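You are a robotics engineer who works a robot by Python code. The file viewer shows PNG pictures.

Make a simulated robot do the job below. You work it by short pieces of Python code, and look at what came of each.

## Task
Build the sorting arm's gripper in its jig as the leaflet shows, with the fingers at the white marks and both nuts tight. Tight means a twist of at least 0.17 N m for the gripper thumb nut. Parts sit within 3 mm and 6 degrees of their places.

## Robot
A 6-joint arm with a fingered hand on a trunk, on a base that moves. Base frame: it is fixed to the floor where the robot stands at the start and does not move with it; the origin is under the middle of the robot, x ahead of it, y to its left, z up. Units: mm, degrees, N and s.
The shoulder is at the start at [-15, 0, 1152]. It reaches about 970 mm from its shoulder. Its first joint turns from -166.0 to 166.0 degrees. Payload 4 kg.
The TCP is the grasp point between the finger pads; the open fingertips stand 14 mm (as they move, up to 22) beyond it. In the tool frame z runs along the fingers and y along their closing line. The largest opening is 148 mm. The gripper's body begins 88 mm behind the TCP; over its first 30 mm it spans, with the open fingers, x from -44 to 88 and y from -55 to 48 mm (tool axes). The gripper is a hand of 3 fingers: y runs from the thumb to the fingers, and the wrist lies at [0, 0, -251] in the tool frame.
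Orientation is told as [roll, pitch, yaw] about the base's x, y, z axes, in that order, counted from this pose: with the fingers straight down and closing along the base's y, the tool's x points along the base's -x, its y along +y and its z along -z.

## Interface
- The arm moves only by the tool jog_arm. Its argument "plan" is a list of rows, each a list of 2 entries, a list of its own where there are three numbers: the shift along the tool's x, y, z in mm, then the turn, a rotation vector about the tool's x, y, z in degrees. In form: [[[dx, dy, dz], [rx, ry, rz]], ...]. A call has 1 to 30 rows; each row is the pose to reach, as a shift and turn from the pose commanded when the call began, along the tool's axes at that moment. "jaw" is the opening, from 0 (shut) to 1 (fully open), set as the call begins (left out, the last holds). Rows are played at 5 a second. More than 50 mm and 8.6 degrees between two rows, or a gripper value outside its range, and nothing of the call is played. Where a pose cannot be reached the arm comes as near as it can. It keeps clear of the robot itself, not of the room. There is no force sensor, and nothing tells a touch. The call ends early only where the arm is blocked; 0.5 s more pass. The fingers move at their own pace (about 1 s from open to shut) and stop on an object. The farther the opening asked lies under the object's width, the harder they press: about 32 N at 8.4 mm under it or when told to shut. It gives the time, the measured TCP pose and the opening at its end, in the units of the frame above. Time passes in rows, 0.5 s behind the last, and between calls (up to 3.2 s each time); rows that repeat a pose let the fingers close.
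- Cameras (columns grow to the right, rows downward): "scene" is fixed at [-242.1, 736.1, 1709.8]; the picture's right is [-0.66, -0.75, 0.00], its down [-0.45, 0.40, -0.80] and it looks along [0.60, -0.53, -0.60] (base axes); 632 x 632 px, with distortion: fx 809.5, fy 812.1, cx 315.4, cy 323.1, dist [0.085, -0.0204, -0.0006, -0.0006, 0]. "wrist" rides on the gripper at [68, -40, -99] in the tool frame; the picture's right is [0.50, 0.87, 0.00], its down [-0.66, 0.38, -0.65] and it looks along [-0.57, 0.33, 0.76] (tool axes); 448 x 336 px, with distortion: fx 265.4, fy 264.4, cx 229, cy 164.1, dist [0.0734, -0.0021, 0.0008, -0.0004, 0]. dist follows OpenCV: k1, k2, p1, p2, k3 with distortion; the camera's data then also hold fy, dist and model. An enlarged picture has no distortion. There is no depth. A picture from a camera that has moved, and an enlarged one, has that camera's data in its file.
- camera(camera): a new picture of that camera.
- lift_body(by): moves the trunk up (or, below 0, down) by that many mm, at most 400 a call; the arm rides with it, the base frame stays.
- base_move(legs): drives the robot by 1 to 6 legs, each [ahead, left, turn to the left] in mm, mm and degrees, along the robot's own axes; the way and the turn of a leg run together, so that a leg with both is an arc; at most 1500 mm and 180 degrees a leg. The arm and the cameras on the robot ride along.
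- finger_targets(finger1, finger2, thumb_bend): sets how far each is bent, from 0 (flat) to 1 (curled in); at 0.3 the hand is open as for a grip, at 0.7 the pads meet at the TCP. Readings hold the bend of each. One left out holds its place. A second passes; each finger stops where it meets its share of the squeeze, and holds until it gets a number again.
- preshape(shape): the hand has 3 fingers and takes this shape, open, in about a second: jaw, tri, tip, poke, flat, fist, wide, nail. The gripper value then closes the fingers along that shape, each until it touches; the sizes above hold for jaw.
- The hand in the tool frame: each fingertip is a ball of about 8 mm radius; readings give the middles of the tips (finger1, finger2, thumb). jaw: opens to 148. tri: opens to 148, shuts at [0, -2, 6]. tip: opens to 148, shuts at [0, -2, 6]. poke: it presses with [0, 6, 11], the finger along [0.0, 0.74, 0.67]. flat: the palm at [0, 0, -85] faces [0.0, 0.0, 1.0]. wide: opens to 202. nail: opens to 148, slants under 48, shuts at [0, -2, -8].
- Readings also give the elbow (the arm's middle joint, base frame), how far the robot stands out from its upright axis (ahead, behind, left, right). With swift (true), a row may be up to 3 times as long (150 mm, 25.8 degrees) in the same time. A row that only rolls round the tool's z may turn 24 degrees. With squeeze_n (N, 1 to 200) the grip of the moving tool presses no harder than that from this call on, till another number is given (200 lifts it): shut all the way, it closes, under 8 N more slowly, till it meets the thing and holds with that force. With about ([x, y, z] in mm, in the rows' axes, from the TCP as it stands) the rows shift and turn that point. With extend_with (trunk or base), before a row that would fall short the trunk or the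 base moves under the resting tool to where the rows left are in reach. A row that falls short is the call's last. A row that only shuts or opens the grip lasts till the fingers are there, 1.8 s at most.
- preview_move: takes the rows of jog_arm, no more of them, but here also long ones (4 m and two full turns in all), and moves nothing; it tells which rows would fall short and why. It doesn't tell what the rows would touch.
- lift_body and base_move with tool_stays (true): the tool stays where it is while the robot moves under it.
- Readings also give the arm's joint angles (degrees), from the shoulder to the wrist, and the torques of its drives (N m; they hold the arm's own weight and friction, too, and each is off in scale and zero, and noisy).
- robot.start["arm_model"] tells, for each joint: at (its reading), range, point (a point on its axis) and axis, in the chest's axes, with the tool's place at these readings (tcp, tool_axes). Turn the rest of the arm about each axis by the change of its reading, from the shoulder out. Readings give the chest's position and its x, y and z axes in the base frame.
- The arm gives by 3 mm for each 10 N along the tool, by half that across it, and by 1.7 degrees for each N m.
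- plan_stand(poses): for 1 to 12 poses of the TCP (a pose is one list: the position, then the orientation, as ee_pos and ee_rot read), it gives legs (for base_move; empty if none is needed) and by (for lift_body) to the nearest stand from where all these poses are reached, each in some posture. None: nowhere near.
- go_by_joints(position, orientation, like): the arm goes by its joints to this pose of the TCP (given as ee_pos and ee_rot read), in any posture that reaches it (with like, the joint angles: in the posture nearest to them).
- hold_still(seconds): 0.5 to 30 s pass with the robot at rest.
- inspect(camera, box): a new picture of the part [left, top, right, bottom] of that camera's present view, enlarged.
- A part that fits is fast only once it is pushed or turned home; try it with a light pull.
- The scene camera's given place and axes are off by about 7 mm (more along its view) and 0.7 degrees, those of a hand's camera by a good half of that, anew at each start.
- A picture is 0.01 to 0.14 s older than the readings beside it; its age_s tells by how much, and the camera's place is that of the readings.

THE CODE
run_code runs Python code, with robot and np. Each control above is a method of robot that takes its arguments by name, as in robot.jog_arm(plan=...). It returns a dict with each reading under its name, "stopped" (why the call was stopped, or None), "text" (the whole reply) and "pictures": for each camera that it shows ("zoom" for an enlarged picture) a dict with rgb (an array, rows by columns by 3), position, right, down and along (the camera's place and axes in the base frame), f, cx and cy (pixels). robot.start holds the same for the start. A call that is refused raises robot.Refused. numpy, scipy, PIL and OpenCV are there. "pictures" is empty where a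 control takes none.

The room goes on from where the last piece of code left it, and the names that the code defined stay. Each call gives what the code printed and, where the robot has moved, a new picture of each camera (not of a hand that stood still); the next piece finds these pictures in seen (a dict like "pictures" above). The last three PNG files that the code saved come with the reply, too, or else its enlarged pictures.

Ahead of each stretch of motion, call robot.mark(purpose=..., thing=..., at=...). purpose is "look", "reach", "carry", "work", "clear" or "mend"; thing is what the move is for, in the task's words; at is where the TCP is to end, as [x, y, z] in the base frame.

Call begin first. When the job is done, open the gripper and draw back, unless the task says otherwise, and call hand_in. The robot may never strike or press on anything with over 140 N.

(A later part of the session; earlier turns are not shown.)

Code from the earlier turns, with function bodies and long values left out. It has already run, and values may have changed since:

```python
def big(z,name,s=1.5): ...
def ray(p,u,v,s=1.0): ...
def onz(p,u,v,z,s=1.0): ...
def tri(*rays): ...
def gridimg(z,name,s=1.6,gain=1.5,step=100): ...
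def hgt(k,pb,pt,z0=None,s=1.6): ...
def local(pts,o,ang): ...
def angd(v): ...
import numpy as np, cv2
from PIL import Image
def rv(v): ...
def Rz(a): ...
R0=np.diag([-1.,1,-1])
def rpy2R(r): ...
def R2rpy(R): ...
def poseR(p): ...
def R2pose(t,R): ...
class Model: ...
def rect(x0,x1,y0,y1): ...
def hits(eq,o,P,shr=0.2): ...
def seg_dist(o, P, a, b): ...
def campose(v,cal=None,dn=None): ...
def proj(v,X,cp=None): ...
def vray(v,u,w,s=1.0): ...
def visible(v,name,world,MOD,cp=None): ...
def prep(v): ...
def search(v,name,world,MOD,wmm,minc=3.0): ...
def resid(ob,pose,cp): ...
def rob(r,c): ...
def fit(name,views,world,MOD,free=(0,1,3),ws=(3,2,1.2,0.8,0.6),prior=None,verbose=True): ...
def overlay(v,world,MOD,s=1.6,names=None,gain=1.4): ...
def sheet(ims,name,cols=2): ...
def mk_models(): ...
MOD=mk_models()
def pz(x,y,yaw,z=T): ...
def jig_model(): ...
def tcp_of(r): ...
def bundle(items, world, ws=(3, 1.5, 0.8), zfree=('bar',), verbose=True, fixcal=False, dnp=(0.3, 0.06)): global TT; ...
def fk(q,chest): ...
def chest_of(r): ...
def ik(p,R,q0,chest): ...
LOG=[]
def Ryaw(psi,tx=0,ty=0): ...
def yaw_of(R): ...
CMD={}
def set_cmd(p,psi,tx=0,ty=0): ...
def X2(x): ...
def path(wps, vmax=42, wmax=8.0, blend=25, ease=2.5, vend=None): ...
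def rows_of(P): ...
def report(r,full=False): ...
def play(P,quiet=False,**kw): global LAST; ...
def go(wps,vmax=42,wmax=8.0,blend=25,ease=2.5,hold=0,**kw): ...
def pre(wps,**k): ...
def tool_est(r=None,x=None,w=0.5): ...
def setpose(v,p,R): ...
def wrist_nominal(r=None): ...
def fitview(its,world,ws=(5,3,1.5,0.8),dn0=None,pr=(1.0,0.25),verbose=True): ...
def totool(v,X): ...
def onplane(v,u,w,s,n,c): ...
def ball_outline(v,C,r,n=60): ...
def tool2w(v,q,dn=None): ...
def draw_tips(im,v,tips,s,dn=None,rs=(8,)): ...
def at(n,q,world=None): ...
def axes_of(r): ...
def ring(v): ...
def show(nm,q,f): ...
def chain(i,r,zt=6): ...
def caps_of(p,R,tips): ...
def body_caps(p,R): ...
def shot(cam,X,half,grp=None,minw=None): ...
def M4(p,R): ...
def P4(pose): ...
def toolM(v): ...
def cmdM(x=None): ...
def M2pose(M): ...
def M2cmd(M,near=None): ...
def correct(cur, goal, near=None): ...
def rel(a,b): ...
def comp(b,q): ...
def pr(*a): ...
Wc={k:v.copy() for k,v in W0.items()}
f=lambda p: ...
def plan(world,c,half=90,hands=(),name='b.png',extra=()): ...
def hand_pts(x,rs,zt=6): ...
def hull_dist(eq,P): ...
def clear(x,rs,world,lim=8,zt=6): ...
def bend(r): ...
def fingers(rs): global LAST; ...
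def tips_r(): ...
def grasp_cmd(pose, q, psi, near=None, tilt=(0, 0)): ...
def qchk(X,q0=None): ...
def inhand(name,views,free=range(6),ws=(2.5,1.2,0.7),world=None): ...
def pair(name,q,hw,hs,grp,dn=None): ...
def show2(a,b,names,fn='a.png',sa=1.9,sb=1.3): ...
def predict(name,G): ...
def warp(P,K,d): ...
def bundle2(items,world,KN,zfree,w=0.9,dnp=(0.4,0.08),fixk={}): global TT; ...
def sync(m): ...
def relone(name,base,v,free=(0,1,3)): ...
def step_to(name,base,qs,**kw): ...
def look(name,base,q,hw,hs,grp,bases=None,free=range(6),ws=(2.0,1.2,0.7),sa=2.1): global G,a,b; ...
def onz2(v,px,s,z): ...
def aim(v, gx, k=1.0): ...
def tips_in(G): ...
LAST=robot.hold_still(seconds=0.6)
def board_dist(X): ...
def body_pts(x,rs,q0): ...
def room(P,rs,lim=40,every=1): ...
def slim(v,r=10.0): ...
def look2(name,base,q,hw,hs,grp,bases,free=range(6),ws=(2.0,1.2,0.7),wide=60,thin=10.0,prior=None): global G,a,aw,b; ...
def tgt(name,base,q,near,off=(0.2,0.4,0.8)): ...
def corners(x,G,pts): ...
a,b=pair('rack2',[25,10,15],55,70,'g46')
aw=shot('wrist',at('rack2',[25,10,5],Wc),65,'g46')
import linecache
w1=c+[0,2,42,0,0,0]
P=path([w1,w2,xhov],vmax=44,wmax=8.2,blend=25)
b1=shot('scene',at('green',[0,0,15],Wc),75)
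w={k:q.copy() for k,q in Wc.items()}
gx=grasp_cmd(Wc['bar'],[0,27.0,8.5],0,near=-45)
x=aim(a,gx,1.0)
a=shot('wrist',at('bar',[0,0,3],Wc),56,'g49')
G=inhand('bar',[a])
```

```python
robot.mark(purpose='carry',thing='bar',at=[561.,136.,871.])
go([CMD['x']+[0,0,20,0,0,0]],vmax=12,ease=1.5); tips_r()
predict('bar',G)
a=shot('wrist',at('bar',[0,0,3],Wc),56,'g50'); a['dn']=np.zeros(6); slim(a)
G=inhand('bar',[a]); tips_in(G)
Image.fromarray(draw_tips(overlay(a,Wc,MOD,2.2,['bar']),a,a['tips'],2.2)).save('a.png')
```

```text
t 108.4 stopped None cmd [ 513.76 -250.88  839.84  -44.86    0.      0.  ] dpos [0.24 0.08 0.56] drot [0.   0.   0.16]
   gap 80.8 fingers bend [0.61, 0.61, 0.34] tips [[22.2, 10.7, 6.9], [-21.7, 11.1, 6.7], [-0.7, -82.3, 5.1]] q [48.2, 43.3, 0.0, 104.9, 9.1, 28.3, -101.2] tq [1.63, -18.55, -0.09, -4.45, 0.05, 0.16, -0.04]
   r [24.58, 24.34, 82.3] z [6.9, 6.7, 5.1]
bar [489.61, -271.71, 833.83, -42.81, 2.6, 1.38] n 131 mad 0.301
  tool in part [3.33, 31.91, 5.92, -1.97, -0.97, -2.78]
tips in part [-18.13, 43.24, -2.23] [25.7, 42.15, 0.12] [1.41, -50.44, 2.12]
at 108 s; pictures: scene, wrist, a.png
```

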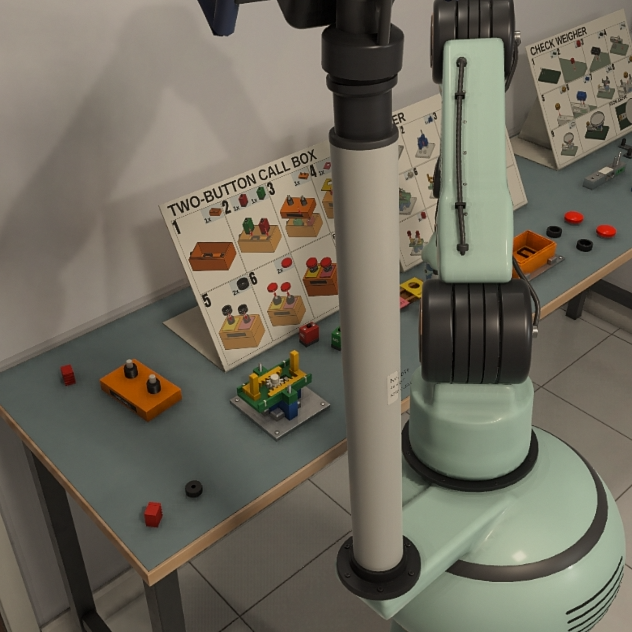

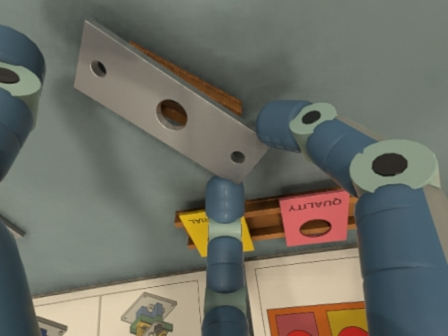

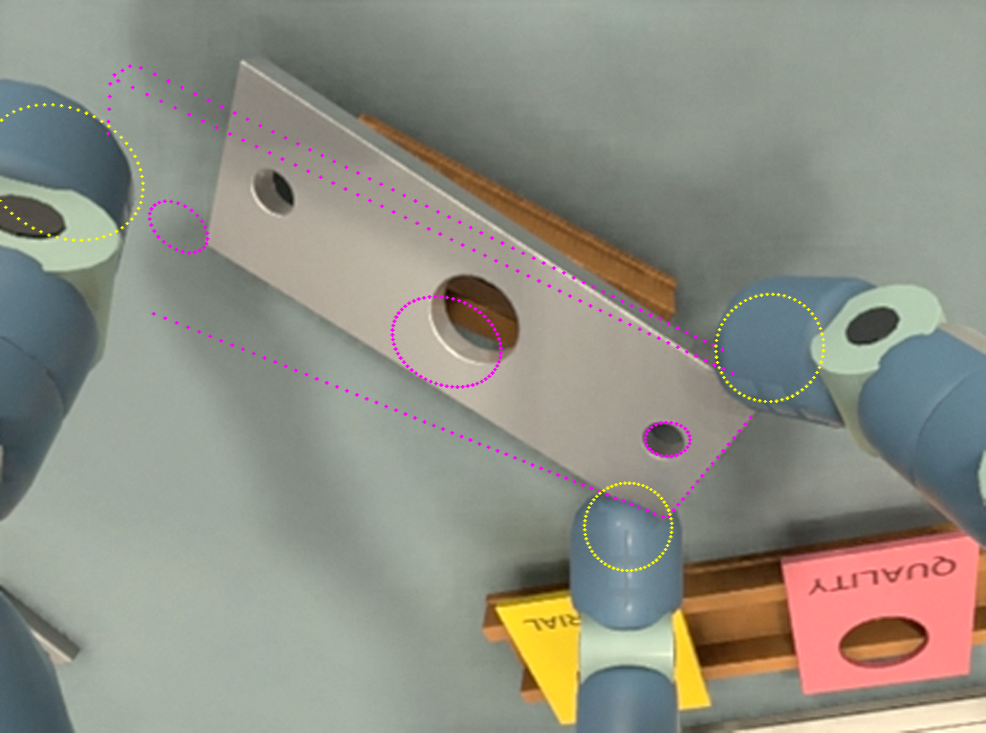

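```python
robot.mark(purpose='mend',thing='bar',at=[float(v) for v in CMD['x'][:3]-[0,0,20.3]])
go([CMD['x']+[0,0,-20.3,0,0,0]],vmax=12,ease=1.5); tips_r()
Wc['bar']=np.array([493.63,-271.09,812.31,-44.55,0,0])
a=shot('wrist',at('bar',[0,0,3],Wc),56,'g51'); a['dn']=np.zeros(6); slim(a)
G=inhand('bar',[a],ws=(4,2.5,1.2,0.7)); tips_in(G)
Image.fromarray(draw_tips(overlay(a,Wc,MOD,2.2,['bar']),a,a['tips'],2.2)).save('a.png')
```

```text
t 109.3 stopped None cmd [ 513.76 -250.88  819.54  -44.86    0.      0.  ] dpos [0.04 1.08 1.56] drot [0.   0.   0.16]
   gap 81.0 fingers bend [0.61, 0.61, 0.34] tips [[22.2, 10.7, 6.9], [-20.8, 11.5, 7.1], [-0.7, -82.3, 5.1]] q [48.0, 45.8, 0.0, 104.2, 9.7, 26.4, -101.7] tq [1.06, -18.32, -0.23, -4.17, 0.04, -0.08, -0.03]
   r [24.58, 23.76, 82.3] z [6.9, 7.1, 5.1]
bar [493.32, -272.13, 811.44, -43.81, -0.57, -0.5] n 296 mad 0.088
  tool in part [-0.2, 29.88, 8.92, -0.97, 0.07, 0.76]
tips in part [-22.31, 40.96, 2.32] [20.69, 41.03, 1.56] [-0.96, -52.42, 3.73]
at 109 s; pictures: scene, wrist, a.png
```

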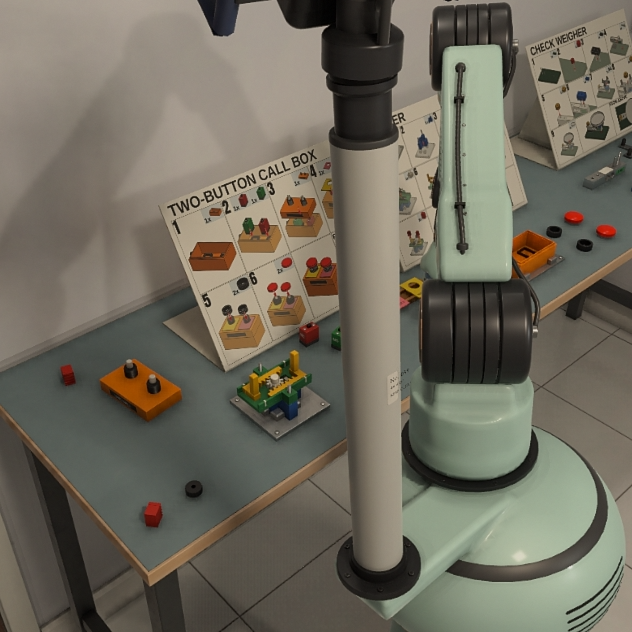

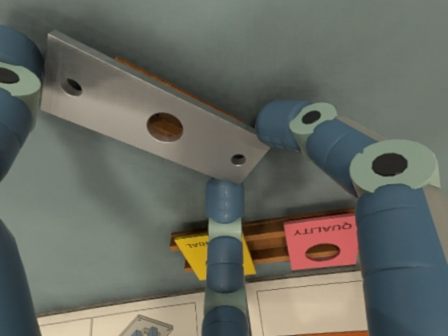

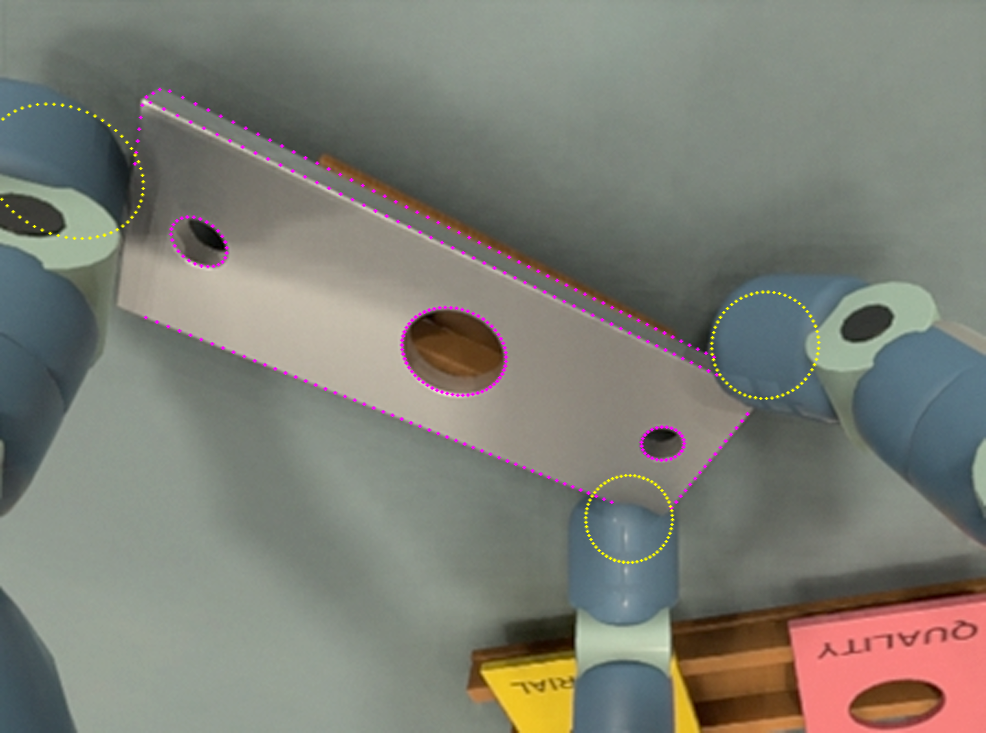

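```python
fingers([20.5,20.5,66])
a=shot('wrist',at('bar',[0,0,3],Wc),56,'g52'); a['dn']=np.zeros(6); slim(a)
G=inhand('bar',[a],ws=(4,2.5,1.2,0.7)); tips_in(G)
Image.fromarray(draw_tips(overlay(a,Wc,MOD,2.2,['bar']),a,a['tips'],2.2)).save('a.png')
```

```text
t 110.5 stopped None cmd [ 513.76 -250.88  819.54  -44.86    0.      0.  ] dpos [-0.06  1.08  1.46] drot [0.   0.   0.16]
   gap 72.2 fingers bend [0.61, 0.61, 0.37] tips [[21.6, 10.2, 6.9], [-22.2, 10.7, 7.2], [-0.5, -73.8, 5.7]] q [48.0, 45.8, 0.0, 104.2, 9.6, 26.4, -101.7] tq [1.07, -18.28, -0.13, -4.26, -0.05, 0.02, 0.02]
   r [23.81, 24.58, 73.8] z [6.9, 7.2, 5.7]
bar [494.36, -273.25, 809.9, -44.02, -2.03, -1.85] n 176 mad 0.032
  tool in part [-1.49, 29.91, 10.54, -0.76, 0.17, 2.74]
tips in part [-23.26, 40.42, 4.71] [20.48, 40.34, 2.31] [-2.25, -43.87, 4.65]
at 110 s; pictures: scene, wrist, a.png
```

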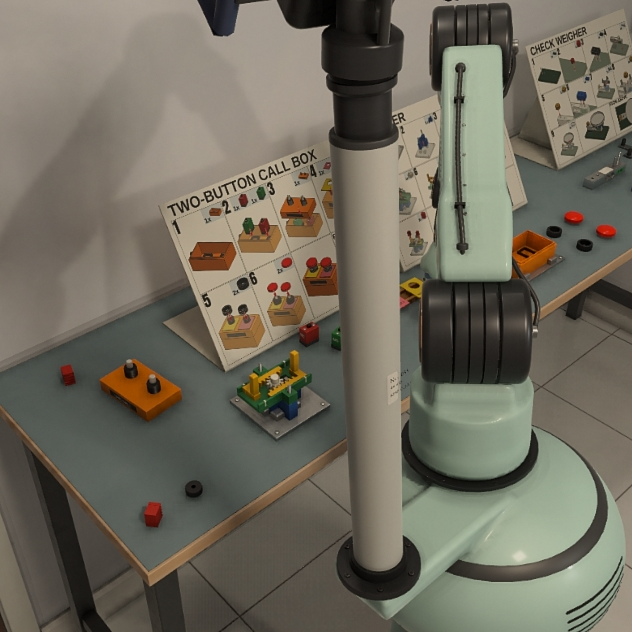

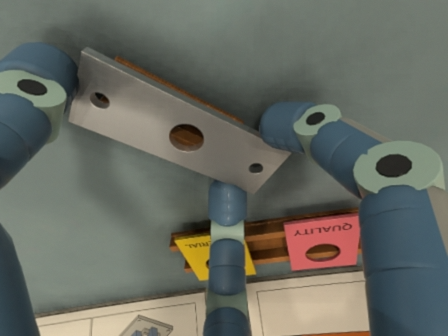

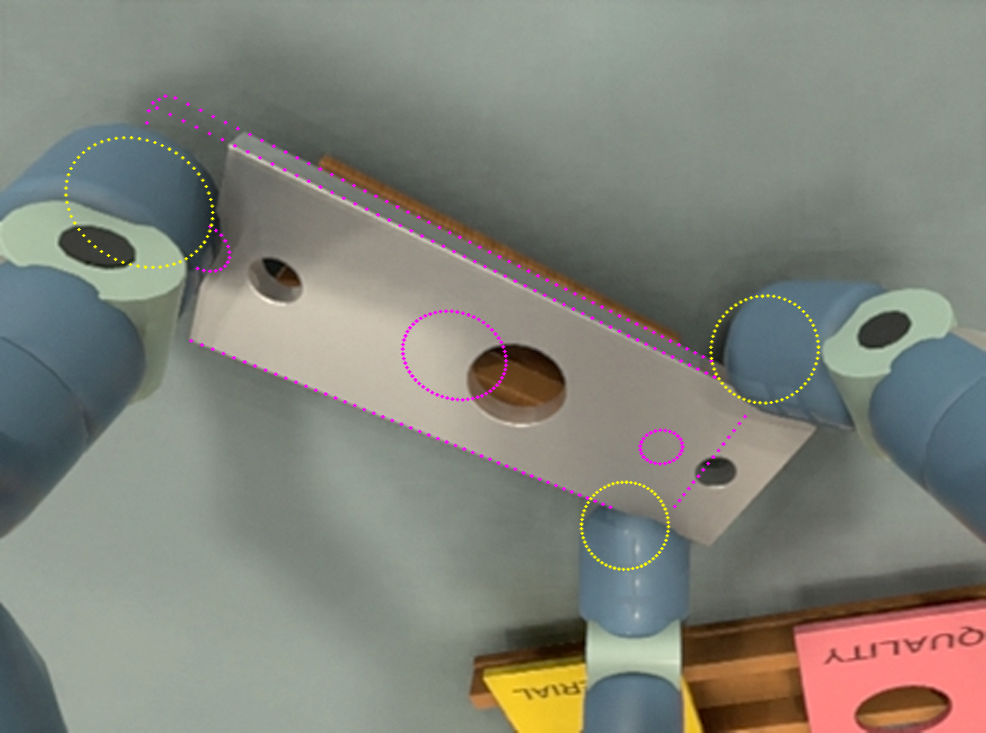

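```python
Wc['bar']=comp(np.array([493.32,-272.13,812.0,-43.81,0,0]),[0,9.5,0,0])
G=inhand('bar',[a],ws=(4,2.5,1.2,0.7)); tips_in(G)
Image.fromarray(draw_tips(overlay(a,Wc,MOD,2.2,['bar']),a,a['tips'],2.2)).save('a.png')
z=shot('wrist',at('bar',[0,-45,3],Wc),22,'g52'); gridimg(z,'b.png',2,1.6,5000)
```

```text
bar [500.38, -265.1, 811.7, -43.99, -0.65, -0.47] n 299 mad 0.108
  tool in part [-0.53, 19.87, 8.63, -0.78, 0.14, 0.79]
tips in part [-22.08, 30.38, 2.05] [21.72, 30.29, 1.14] [-1.12, -53.91, 2.75]
at 110 s; pictures: a.png, b.png
```

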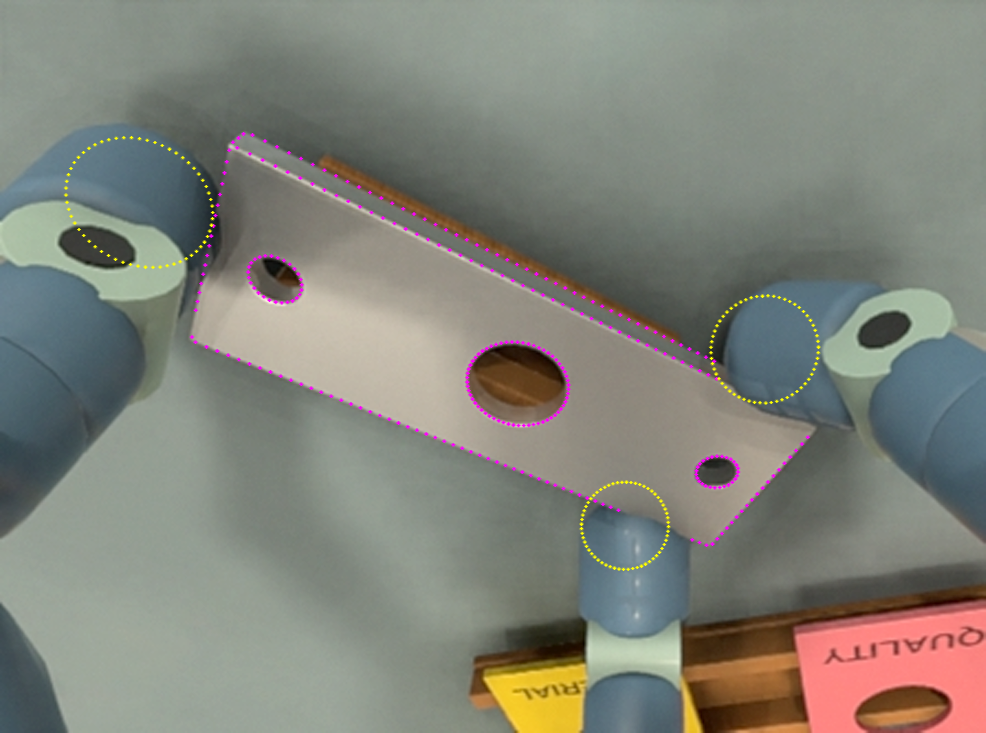

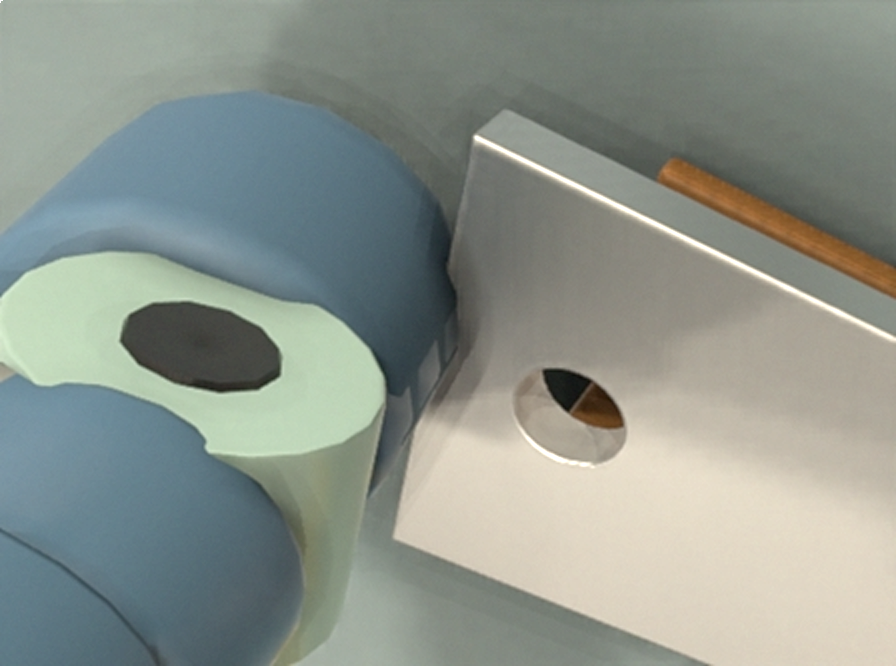

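```python
for i,(x,r,kw) in enumerate(LOG):
    t=np.array(r['fingertips'])
    if i in (0,6,8,11,19,21,25,33,49,50,51,52,53,54,55): print(i,r['shape'],r['bend'],np.round(np.hypot(t[:,0],t[:,1]),1).tolist(),t[:,2].tolist())
print(LAST['text'])
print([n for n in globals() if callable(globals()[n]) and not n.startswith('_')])
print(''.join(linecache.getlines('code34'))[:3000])
```

```text
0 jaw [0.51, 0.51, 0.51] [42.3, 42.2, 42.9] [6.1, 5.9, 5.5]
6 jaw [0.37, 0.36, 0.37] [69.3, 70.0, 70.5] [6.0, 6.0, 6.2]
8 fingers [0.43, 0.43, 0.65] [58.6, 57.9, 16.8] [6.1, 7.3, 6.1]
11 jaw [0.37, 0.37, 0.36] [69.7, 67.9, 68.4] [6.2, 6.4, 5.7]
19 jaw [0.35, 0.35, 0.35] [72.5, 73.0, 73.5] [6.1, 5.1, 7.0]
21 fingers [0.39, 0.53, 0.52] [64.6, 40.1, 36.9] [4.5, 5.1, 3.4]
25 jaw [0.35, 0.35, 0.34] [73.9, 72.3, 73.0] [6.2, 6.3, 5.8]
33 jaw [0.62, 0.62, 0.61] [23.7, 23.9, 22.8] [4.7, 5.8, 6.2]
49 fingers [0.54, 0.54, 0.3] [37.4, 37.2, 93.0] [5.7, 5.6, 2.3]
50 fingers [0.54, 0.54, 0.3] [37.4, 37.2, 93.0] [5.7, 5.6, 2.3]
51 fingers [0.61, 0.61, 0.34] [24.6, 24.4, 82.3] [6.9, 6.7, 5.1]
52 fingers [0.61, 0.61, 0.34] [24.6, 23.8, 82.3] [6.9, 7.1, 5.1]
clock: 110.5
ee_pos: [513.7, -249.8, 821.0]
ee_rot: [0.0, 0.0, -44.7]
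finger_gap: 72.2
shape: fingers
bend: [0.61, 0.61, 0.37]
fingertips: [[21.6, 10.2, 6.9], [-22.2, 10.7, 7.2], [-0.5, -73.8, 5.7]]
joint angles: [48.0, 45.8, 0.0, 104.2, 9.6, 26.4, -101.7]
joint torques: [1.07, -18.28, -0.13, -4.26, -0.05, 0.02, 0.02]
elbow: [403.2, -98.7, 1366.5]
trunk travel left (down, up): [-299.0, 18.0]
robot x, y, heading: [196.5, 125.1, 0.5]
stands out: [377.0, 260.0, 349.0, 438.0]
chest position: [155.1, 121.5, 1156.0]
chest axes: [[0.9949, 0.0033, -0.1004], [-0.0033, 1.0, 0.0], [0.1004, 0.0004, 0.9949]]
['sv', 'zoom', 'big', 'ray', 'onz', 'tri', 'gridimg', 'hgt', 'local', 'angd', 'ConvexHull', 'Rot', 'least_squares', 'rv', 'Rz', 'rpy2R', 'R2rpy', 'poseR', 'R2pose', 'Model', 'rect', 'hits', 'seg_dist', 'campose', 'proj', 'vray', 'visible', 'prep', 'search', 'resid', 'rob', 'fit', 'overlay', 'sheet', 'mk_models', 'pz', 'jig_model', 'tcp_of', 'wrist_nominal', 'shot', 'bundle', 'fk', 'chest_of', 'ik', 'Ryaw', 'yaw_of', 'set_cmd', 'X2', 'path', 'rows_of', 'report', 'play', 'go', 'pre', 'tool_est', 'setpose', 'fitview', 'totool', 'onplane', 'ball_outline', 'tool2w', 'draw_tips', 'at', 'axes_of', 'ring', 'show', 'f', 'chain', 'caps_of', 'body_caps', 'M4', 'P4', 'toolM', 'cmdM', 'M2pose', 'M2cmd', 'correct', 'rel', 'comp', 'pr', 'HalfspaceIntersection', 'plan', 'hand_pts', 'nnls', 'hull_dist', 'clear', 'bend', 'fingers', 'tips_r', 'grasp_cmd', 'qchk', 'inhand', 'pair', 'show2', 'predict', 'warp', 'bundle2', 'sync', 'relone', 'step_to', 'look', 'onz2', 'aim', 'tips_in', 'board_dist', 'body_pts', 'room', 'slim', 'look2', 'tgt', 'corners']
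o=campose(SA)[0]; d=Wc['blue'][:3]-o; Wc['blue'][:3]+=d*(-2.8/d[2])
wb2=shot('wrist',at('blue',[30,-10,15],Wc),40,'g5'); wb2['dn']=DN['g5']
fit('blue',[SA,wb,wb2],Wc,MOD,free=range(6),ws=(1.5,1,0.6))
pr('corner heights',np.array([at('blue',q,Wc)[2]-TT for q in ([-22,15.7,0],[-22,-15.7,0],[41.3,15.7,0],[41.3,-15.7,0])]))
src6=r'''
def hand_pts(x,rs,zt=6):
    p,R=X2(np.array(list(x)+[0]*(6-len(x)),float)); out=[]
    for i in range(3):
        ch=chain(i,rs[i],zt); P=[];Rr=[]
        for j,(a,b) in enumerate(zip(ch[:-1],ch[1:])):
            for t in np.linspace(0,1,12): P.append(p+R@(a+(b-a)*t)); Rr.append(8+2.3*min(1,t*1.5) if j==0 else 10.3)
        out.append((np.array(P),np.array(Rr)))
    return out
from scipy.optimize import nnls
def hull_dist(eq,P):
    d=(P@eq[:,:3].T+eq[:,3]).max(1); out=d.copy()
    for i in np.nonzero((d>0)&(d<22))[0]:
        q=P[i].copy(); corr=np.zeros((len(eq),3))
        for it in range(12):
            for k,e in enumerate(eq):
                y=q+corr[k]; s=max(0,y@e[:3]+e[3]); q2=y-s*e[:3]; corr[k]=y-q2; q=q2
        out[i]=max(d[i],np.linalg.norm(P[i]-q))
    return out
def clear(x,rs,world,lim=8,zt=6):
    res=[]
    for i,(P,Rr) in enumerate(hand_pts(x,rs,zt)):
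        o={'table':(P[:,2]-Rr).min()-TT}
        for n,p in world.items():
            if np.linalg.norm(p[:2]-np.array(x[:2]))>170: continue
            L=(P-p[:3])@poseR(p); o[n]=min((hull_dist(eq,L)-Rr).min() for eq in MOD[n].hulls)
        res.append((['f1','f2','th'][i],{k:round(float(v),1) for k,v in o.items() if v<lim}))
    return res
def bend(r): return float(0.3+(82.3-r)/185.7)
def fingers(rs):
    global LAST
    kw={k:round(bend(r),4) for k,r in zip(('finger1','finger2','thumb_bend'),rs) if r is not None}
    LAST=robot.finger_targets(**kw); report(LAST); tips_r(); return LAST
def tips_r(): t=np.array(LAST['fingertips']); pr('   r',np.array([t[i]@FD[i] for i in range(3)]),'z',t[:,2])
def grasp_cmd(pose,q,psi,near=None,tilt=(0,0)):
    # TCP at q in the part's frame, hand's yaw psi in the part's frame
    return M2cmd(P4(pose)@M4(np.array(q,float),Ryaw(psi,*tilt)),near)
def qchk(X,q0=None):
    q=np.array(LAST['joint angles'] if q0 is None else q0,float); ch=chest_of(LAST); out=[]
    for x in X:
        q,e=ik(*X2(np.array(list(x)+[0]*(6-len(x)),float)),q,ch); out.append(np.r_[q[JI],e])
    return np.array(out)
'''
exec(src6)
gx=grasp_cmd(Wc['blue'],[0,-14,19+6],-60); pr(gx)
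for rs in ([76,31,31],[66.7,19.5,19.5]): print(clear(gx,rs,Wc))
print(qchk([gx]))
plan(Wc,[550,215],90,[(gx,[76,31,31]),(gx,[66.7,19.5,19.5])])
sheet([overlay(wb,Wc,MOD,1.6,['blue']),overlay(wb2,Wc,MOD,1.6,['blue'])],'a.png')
at 110 s; pictures: none, as the robot has not moved
```

```python
robot.mark(purpose='carry',thing='bar',at=[553.,136.,873.])
G1=G.copy()
go([CMD['x']+[0,0,12,0,0,0]],vmax=6,ease=1.0); tips_r()
predict('bar',G)
a=shot('wrist',at('bar',[0,0,3],Wc),56,'g53'); a['dn']=np.zeros(6); slim(a)
G=inhand('bar',[a],ws=(4,2.5,1.2,0.7)); tips_in(G)
Image.fromarray(draw_tips(overlay(a,Wc,MOD,2.2,['bar']),a,a['tips'],2.2)).save('a.png')
```

```text
t 111.6 stopped None cmd [ 513.76 -250.88  831.54  -44.86    0.      0.  ] dpos [0.44 0.88 0.76] drot [0.   0.   0.16]
   gap 72.0 fingers bend [0.59, 0.6, 0.42] tips [[21.8, 15.2, 7.0], [-21.0, 14.8, 6.7], [-0.1, -69.6, 7.3]] q [48.1, 44.4, 0.0, 104.4, 9.3, 27.6, -101.3] tq [1.53, -18.03, 0.1, -4.9, 0.08, 0.07, -0.03]
   r [26.48, 25.59, 69.6] z [7.0, 6.7, 7.3]
bar [502.38, -262.67, 823.29, -43.65, -0.83, -0.24] n 294 mad 0.084
  tool in part [0.07, 16.79, 8.76, -1.13, 0.44, 0.75]
tips in part [-21.52, 32.47, 2.16] [21.27, 31.22, 1.89] [-1.31, -52.74, 0.95]
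at 112 s; pictures: scene, wrist, a.png
```

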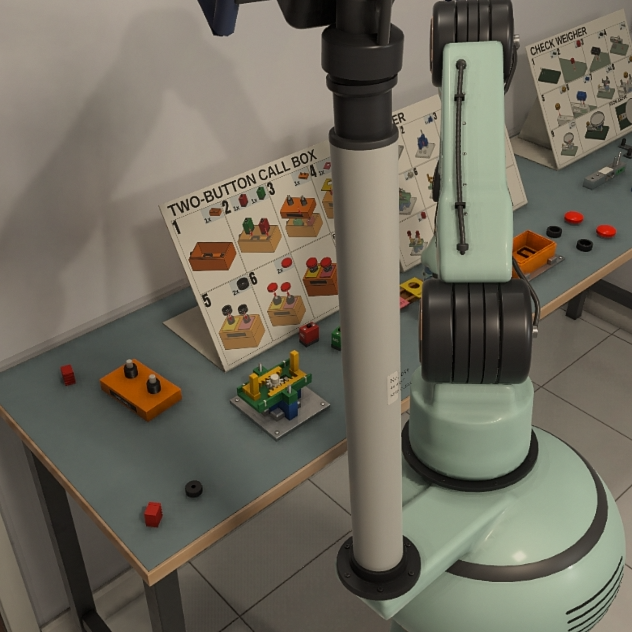

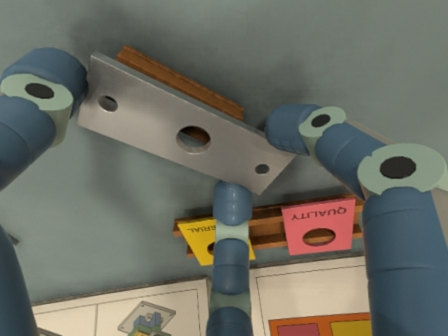

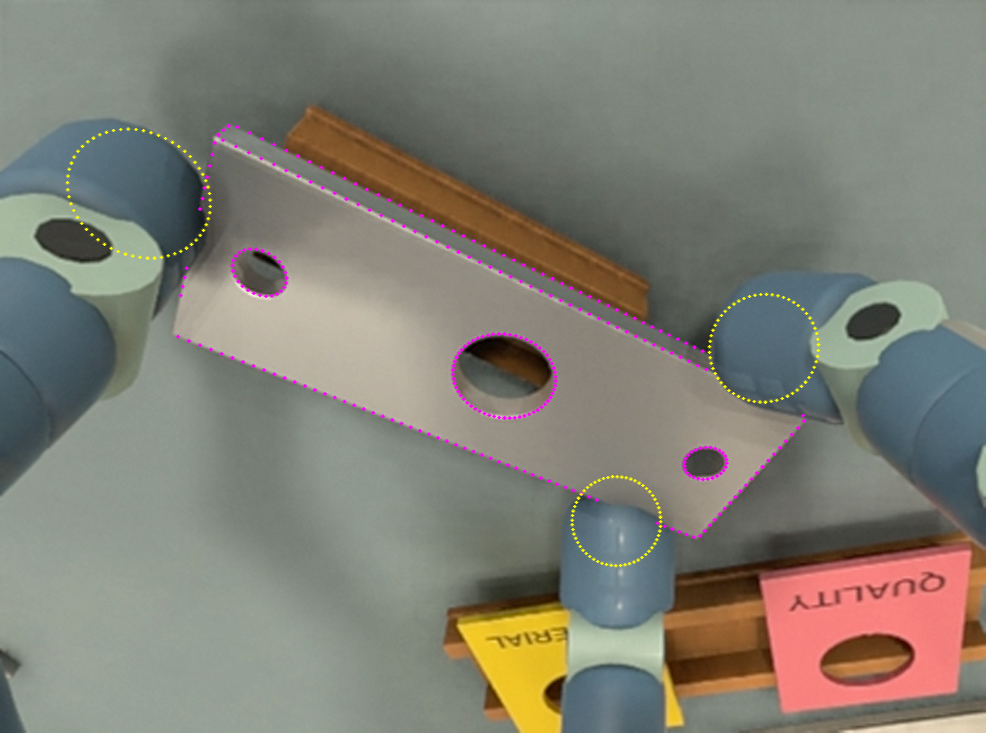

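```python
xs=tgt('bar','green',[0,0,16.85+6,0],-89.); xh=tgt('bar','green',[0,0,16.85+15+5,0],-89.); pr(xs,xh)
c=CMD['x'].copy()
w1=c+[3,20,55,-3,0,0]; w2=xh.copy(); w2[2]=918; w2[1]-=70; w2[3]+=4; w3=xh.copy(); w3[2]=918
wps=[w1,w2,w3,xh]
P=path(wps,vmax=40,wmax=8,blend=18); print(len(P))
w=dict(Wc); w.pop('bar')
BP=np.array([[15.7,44.7,0],[-15.7,44.7,0],[15.7,-44.7,0],[-15.7,-44.7,0]])
for x,q in zip(P,qchk(P)): print(np.round(x).tolist(),np.round(q[4]),np.round(corners(x,G,BP)).astype(int).tolist(),[t for t in clear(x,[26,26,69],w,10) if t[1]])
```

```text
[550.09, 135.52, 872.99, -90.55, 0.76, -0.43] [550.09, 135.52, 886.99, -90.55, 0.76, -0.43]
14
[514.0, -247.0, 843.0, -45.0, 0.0, 0.0] 28.0 [[545, -238, 834], [523, -216, 834], [483, -302, 835], [460, -280, 834]] []
[516.0, -237.0, 868.0, -47.0, 0.0, 0.0] 30.0 [[547, -229, 860], [525, -207, 859], [483, -292, 860], [461, -269, 860]] []
[519.0, -209.0, 889.0, -51.0, 0.0, -0.0] 30.0 [[551, -203, 880], [530, -179, 880], [483, -261, 881], [462, -237, 880]] []
[523.0, -172.0, 893.0, -56.0, 0.0, -0.0] 28.0 [[555, -168, 884], [537, -143, 884], [483, -220, 885], [464, -195, 884]] []
[528.0, -135.0, 897.0, -60.0, 0.0, -0.0] 26.0 [[560, -134, 888], [544, -107, 888], [483, -179, 888], [467, -152, 888]] []
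[532.0, -97.0, 901.0, -65.0, 0.0, -0.0] 25.0 [[564, -99, 892], [550, -71, 892], [483, -138, 892], [470, -110, 892]] []
[536.0, -60.0, 905.0, -70.0, 0.0, -0.0] 24.0 [[568, -65, 896], [556, -35, 896], [484, -97, 896], [473, -67, 896]] []
[540.0, -23.0, 909.0, -75.0, 1.0, -0.0] 23.0 [[571, -30, 900], [563, 0, 900], [485, -55, 900], [477, -25, 900]] []
[544.0, 15.0, 913.0, -80.0, 1.0, -0.0] 23.0 [[575, 5, 904], [569, 36, 904], [487, -13, 904], [481, 18, 904]] []
[549.0, 52.0, 917.0, -85.0, 1.0, -0.0] 23.0 [[578, 40, 908], [575, 71, 908], [489, 30, 908], [486, 61, 908]] []
[550.0, 90.0, 918.0, -88.0, 1.0, -0.0] 22.0 [[579, 76, 909], [577, 107, 909], [490, 71, 909], [488, 102, 909]] []
[550.0, 127.0, 917.0, -90.0, 1.0, -0.0] 22.0 [[578, 112, 908], [578, 143, 908], [489, 110, 908], [488, 142, 908]] []
[550.0, 136.0, 896.0, -91.0, 1.0, -0.0] 18.0 [[578, 120, 887], [578, 152, 887], [489, 119, 887], [488, 151, 887]] []
[550.0, 136.0, 887.0, -91.0, 1.0, -0.0] 17.0 [[578, 120, 878], [578, 152, 878], [489, 119, 878], [488, 151, 878]] [('th', {'blue': 7.2})]
at 112 s; pictures: none, as the robot has not moved
```

```python
go(wps,vmax=38,wmax=8,blend=18,ease=4); tips_r()
predict('bar',G)
def look3(name,base,q,hw,hs,grp,bases,free=range(6),ws=(2.5,1.2,0.7),wide=65,thin=10.0,use_scene=True,prior=None):
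    global G,a,b,aw
    a,b=pair(name,q,hw,hs,grp); aw=shot('wrist',at(name,q,Wc),wide,grp); slim(a,thin); slim(b,thin); slim(aw,thin)
    a['present']=aw['present']=None
    for v in (a,aw): v.pop('present')
    Wc[name]=M2pose(toolM(a)@G); fit(name,[a],Wc,MOD,free=free,ws=ws,prior=prior); G=np.linalg.inv(toolM(a))@P4(Wc[name])
    fitview([(aw,bases),(a,bases)],Wc,ws=(2.5,1.2,0.7),pr=(1.2,0.1))
    Wc[name]=M2pose(toolM(a)@G); pr('rel (wrist)',rel(Wc[name],Wc[base]))
    if use_scene:
        fit(name,[a,b],Wc,MOD,free=free,ws=(1.2,0.7),prior=prior); G=np.linalg.inv(toolM(a))@P4(Wc[name]); pr('rel (both)',rel(Wc[name],Wc[base]))
    pr('  tool in part',M2pose(np.linalg.inv(G)@M4([0,0,0],R0))); tips_in(G)
    show2(a,b,[name]+bases,sa=2.1)
look3('bar','green',[0,0,0],58,65,'g54',['green','blue','rack1','rack2','pinion','jig'],ws=(4,2.5,1.2,0.7))
```

```text
t 115.2 stopped None cmd [550.09 135.52 886.99 -90.55   0.76  -0.43] dpos [-0.09  1.78  0.41] drot [-0.06 -0.08  0.34]
   gap 71.1 fingers bend [0.6, 0.6, 0.41] tips [[21.5, 14.7, 7.3], [-22.5, 15.2, 6.6], [0.8, -69.9, 6.2]] q [-1.8, 24.6, 0.0, 131.9, 2.0, 17.2, 0.4] tq [-0.17, -13.56, -0.09, -3.52, 0.15, -0.02, -0.05]
   r [25.97, 27.08, 69.9] z [7.3, 6.6, 6.2]
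bar [533.53, 135.86, 878.16, -89.49, 0.59, -0.9] n 305 mad 0.083
view offset [0.58, 0.3, 0.8, 0.02, 0.03, 0.08] [('green', 298, 0.21), ('blue', 48, 0.15), ('rack1', 231, 0.25), ('rack2', 228, 0.22), ('pinion', 132, 0.21), ('jig', 73, 0.09), ('green', 297, 0.2), ('blue', 48, 0.15), ('rack1', 231, 0.23), ('rack2', 229, 0.2), ('pinion', 130, 0.15), ('jig', 63, 0.06)]
rel (wrist) [-0.32, 0.6, 36.79, -0.01, 0.88, 0.6]
bar [534.09, 135.61, 878.07, -89.47, -0.05, -0.88] n 565 mad 0.095
rel (both) [0.22, 0.59, 35.89, -0.05, 0.88, -0.06]
  tool in part [-0.94, 16.69, 9.68, -0.84, -0.44, 0.8]
tips in part [-22.33, 31.65, 2.56] [21.68, 31.51, 2.65] [-2.85, -53.24, 4.04]
at 115 s; pictures: scene, wrist, a.png
```

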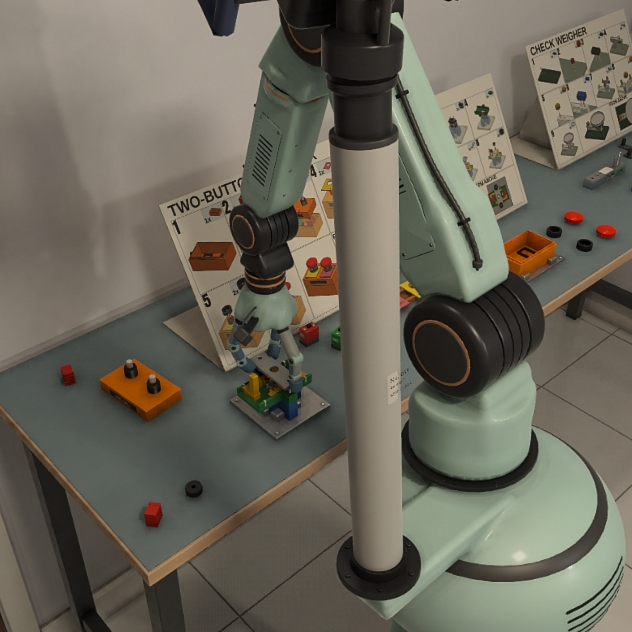

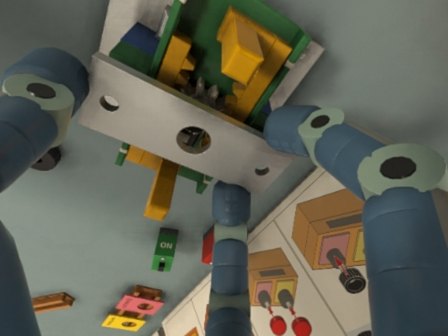

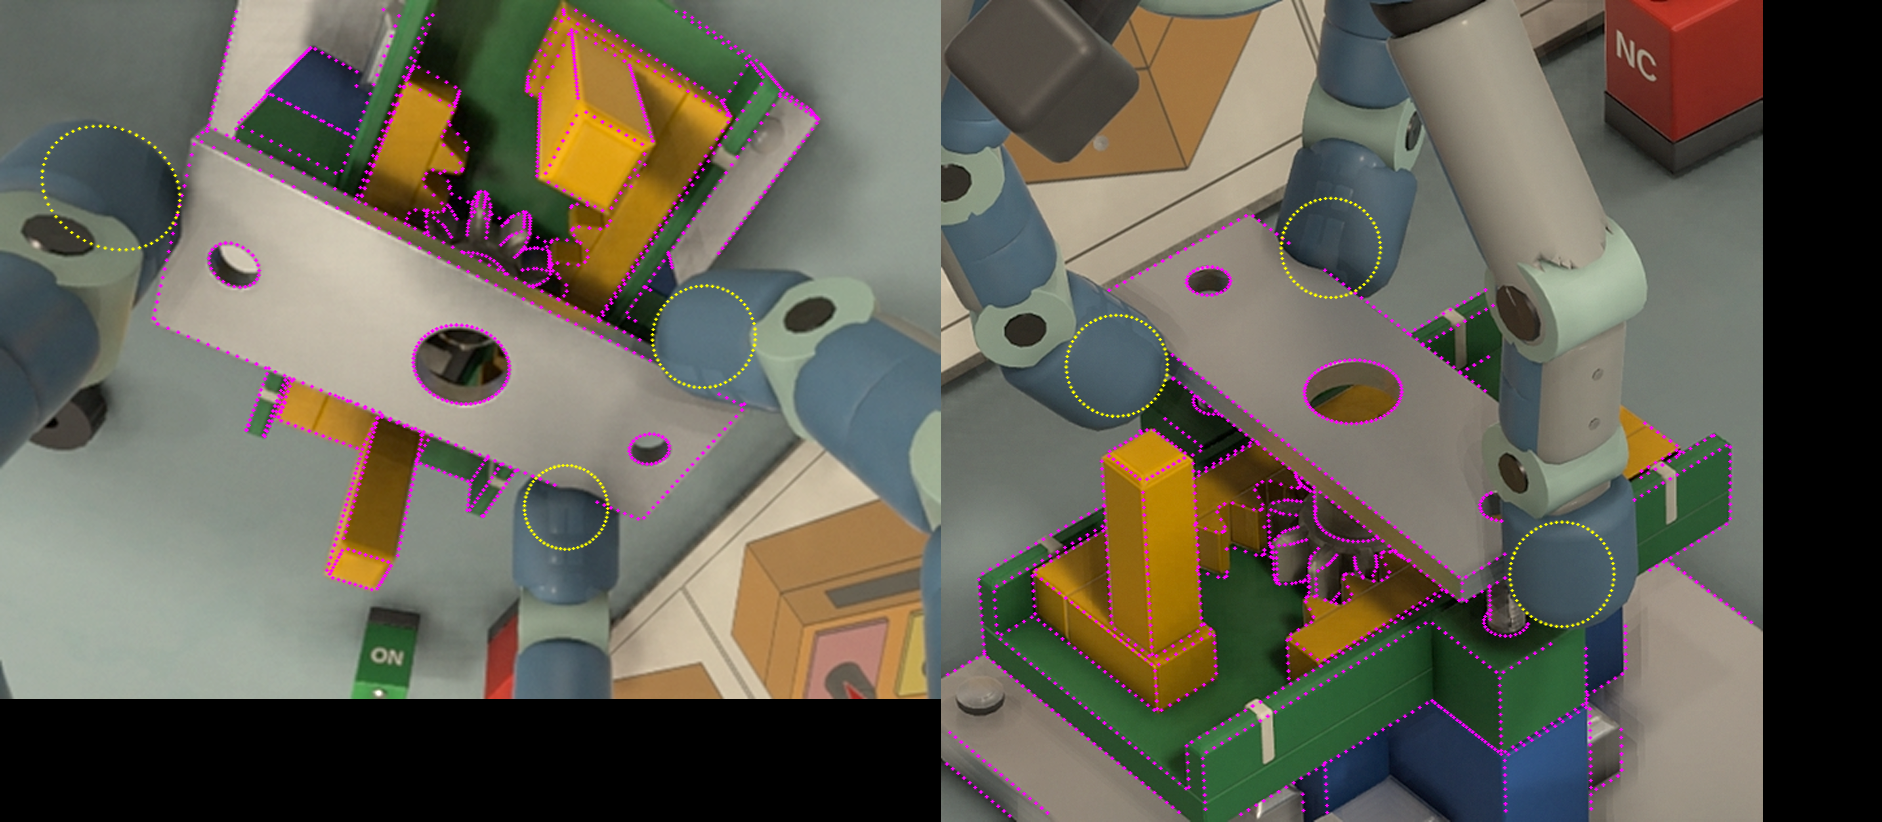

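```python
step_to('bar','green',[[0.15,-0.25,33.2,0]],vmax=3)
look3('bar','green',[0,0,0],58,65,'g55',['green','blue','rack1','rack2','pinion','jig'])
pr('to blue',rel(Wc['bar'],Wc['blue']))
```

```text
t 115.8 stopped None cmd [549.39 135.59 884.05 -90.5    0.81   0.46] dpos [-0.89  0.51  1.25] drot [-0.11 -0.36  0.1 ]
   gap 71.1 fingers bend [0.6, 0.6, 0.41] tips [[21.5, 14.7, 7.3], [-21.8, 14.0, 7.1], [0.8, -69.9, 6.2]] q [-1.7, 25.2, 0.0, 131.5, 1.9, 17.7, 0.4] tq [-0.33, -13.62, 0.12, -3.64, 0.0, 0.08, 0.01]
bar [531.83, 135.12, 875.83, -89.75, 0.67, -0.36] n 302 mad 0.082
view offset [0.56, 0.61, -0.15, 0.02, -0.01, 0.13] [('green', 289, 0.21), ('blue', 42, 0.13), ('rack1', 230, 0.26), ('rack2', 226, 0.22), ('pinion', 128, 0.19), ('jig', 71, 0.07), ('green', 281, 0.22), ('blue', 42, 0.13), ('rack1', 230, 0.23), ('rack2', 227, 0.18), ('pinion', 133, 0.17), ('jig', 63, 0.05)]
rel (wrist) [0.12, -1.1, 33.5, -0.2, 0.37, 0.68]
bar [532.37, 135.57, 875.49, -89.68, 0.61, -0.26] n 563 mad 0.076
rel (both) [0.24, -1.14, 33.31, -0.27, 0.27, 0.61]
  tool in part [-0.89, 17.19, 8.95, -0.63, -0.52, 0.16]
tips in part [-22.24, 32.05, 1.58] [21.05, 30.88, 1.66] [-2.47, -52.76, 3.4]
to blue [-0.02, -0.7, 65.98, -0.24, 0.27, 0.61]
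at 116 s; pictures: scene, wrist, a.png
```

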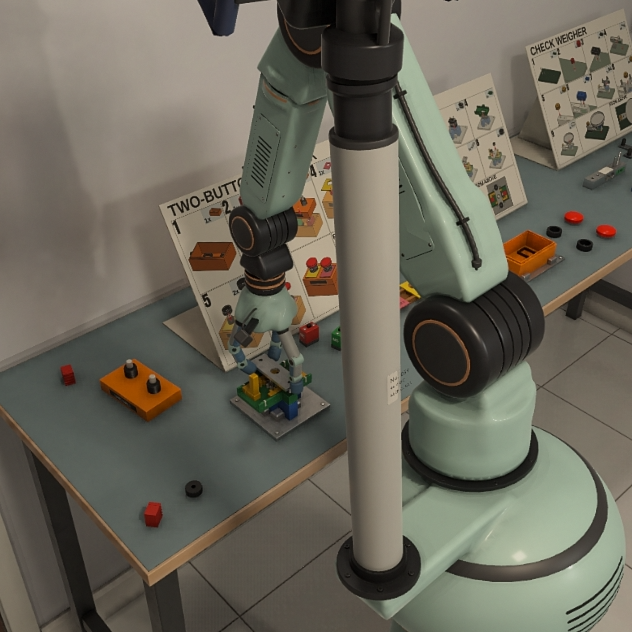

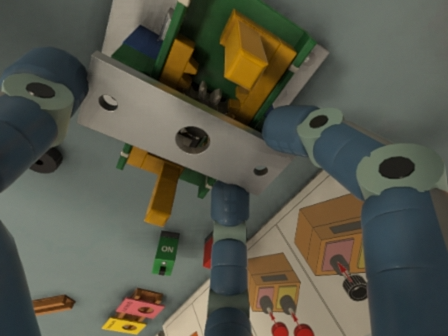

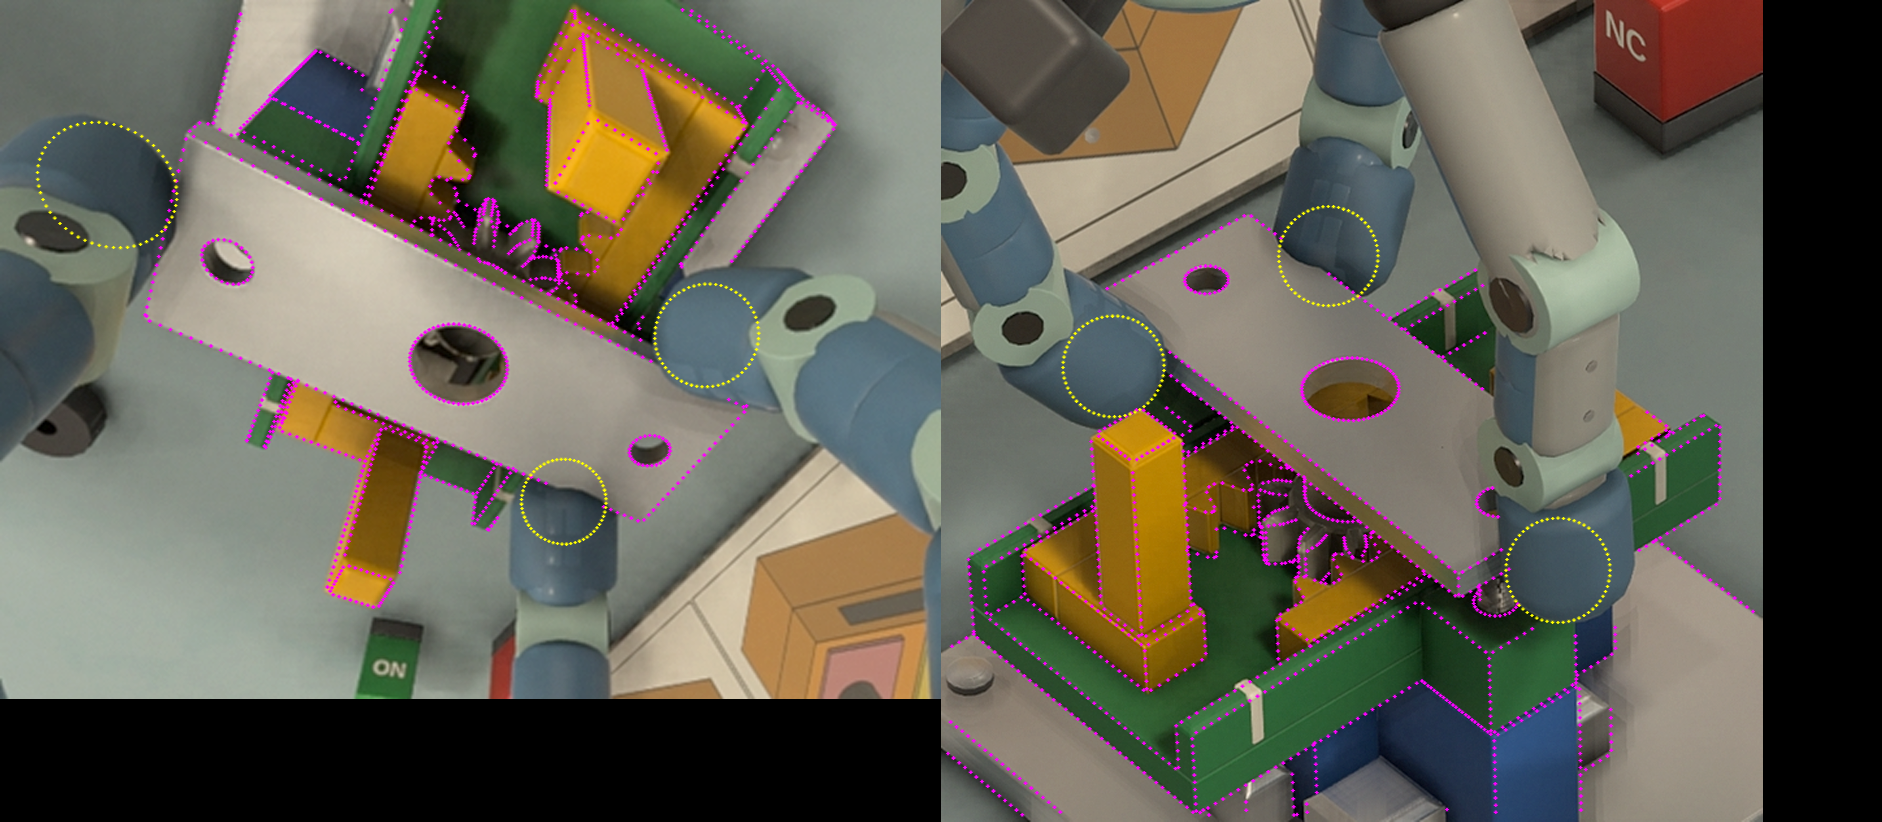

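```python
x=CMD['x']+[0.7,0,-1.2,0.15,0,0]
play([x]); predict('bar',G)
look3('bar','green',[0,0,0],58,65,'g56',['green','blue','rack1','rack2','pinion','jig'])
pr('to blue',rel(Wc['bar'],Wc['blue']))
```

```text
t 116.3 stopped None cmd [550.09 135.59 882.85 -90.35   0.81   0.46] dpos [0.31 1.31 0.95] drot [-0.01 -0.26  0.15]
   gap 71.1 fingers bend [0.6, 0.6, 0.41] tips [[21.5, 14.7, 7.3], [-21.8, 14.0, 7.1], [0.8, -69.9, 6.2]] q [-1.6, 25.4, 0.0, 131.3, 2.0, 17.6, 0.2] tq [-0.12, -13.81, -0.01, -3.58, 0.08, 0.03, 0.02]
bar [533.15, 135.47, 874.47, -89.63, 0.71, -0.25] n 303 mad 0.077
view offset [-0.05, -0.22, 0.14, 0.0, -0.03, 0.04] [('green', 296, 0.22), ('blue', 43, 0.16), ('rack1', 229, 0.21), ('rack2', 223, 0.21), ('pinion', 116, 0.2), ('jig', 68, 0.06), ('green', 290, 0.22), ('blue', 43, 0.13), ('rack1', 234, 0.19), ('rack2', 227, 0.2), ('pinion', 120, 0.19), ('jig', 61, 0.04)]
rel (wrist) [0.57, -0.4, 32.42, -0.18, 0.28, 0.71]
bar [533.07, 135.06, 874.35, -89.66, 0.6, -0.25] n 560 mad 0.072
rel (both) [0.75, -0.44, 32.17, -0.25, 0.26, 0.59]
  tool in part [-0.95, 17.17, 9.03, -0.58, -0.55, 0.21]
tips in part [-22.33, 32.02, 1.67] [20.96, 30.88, 1.72] [-2.48, -52.77, 3.5]
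to blue [0.49, -0.0, 64.84, -0.21, 0.26, 0.59]
at 116 s; pictures: scene, wrist, a.png
```

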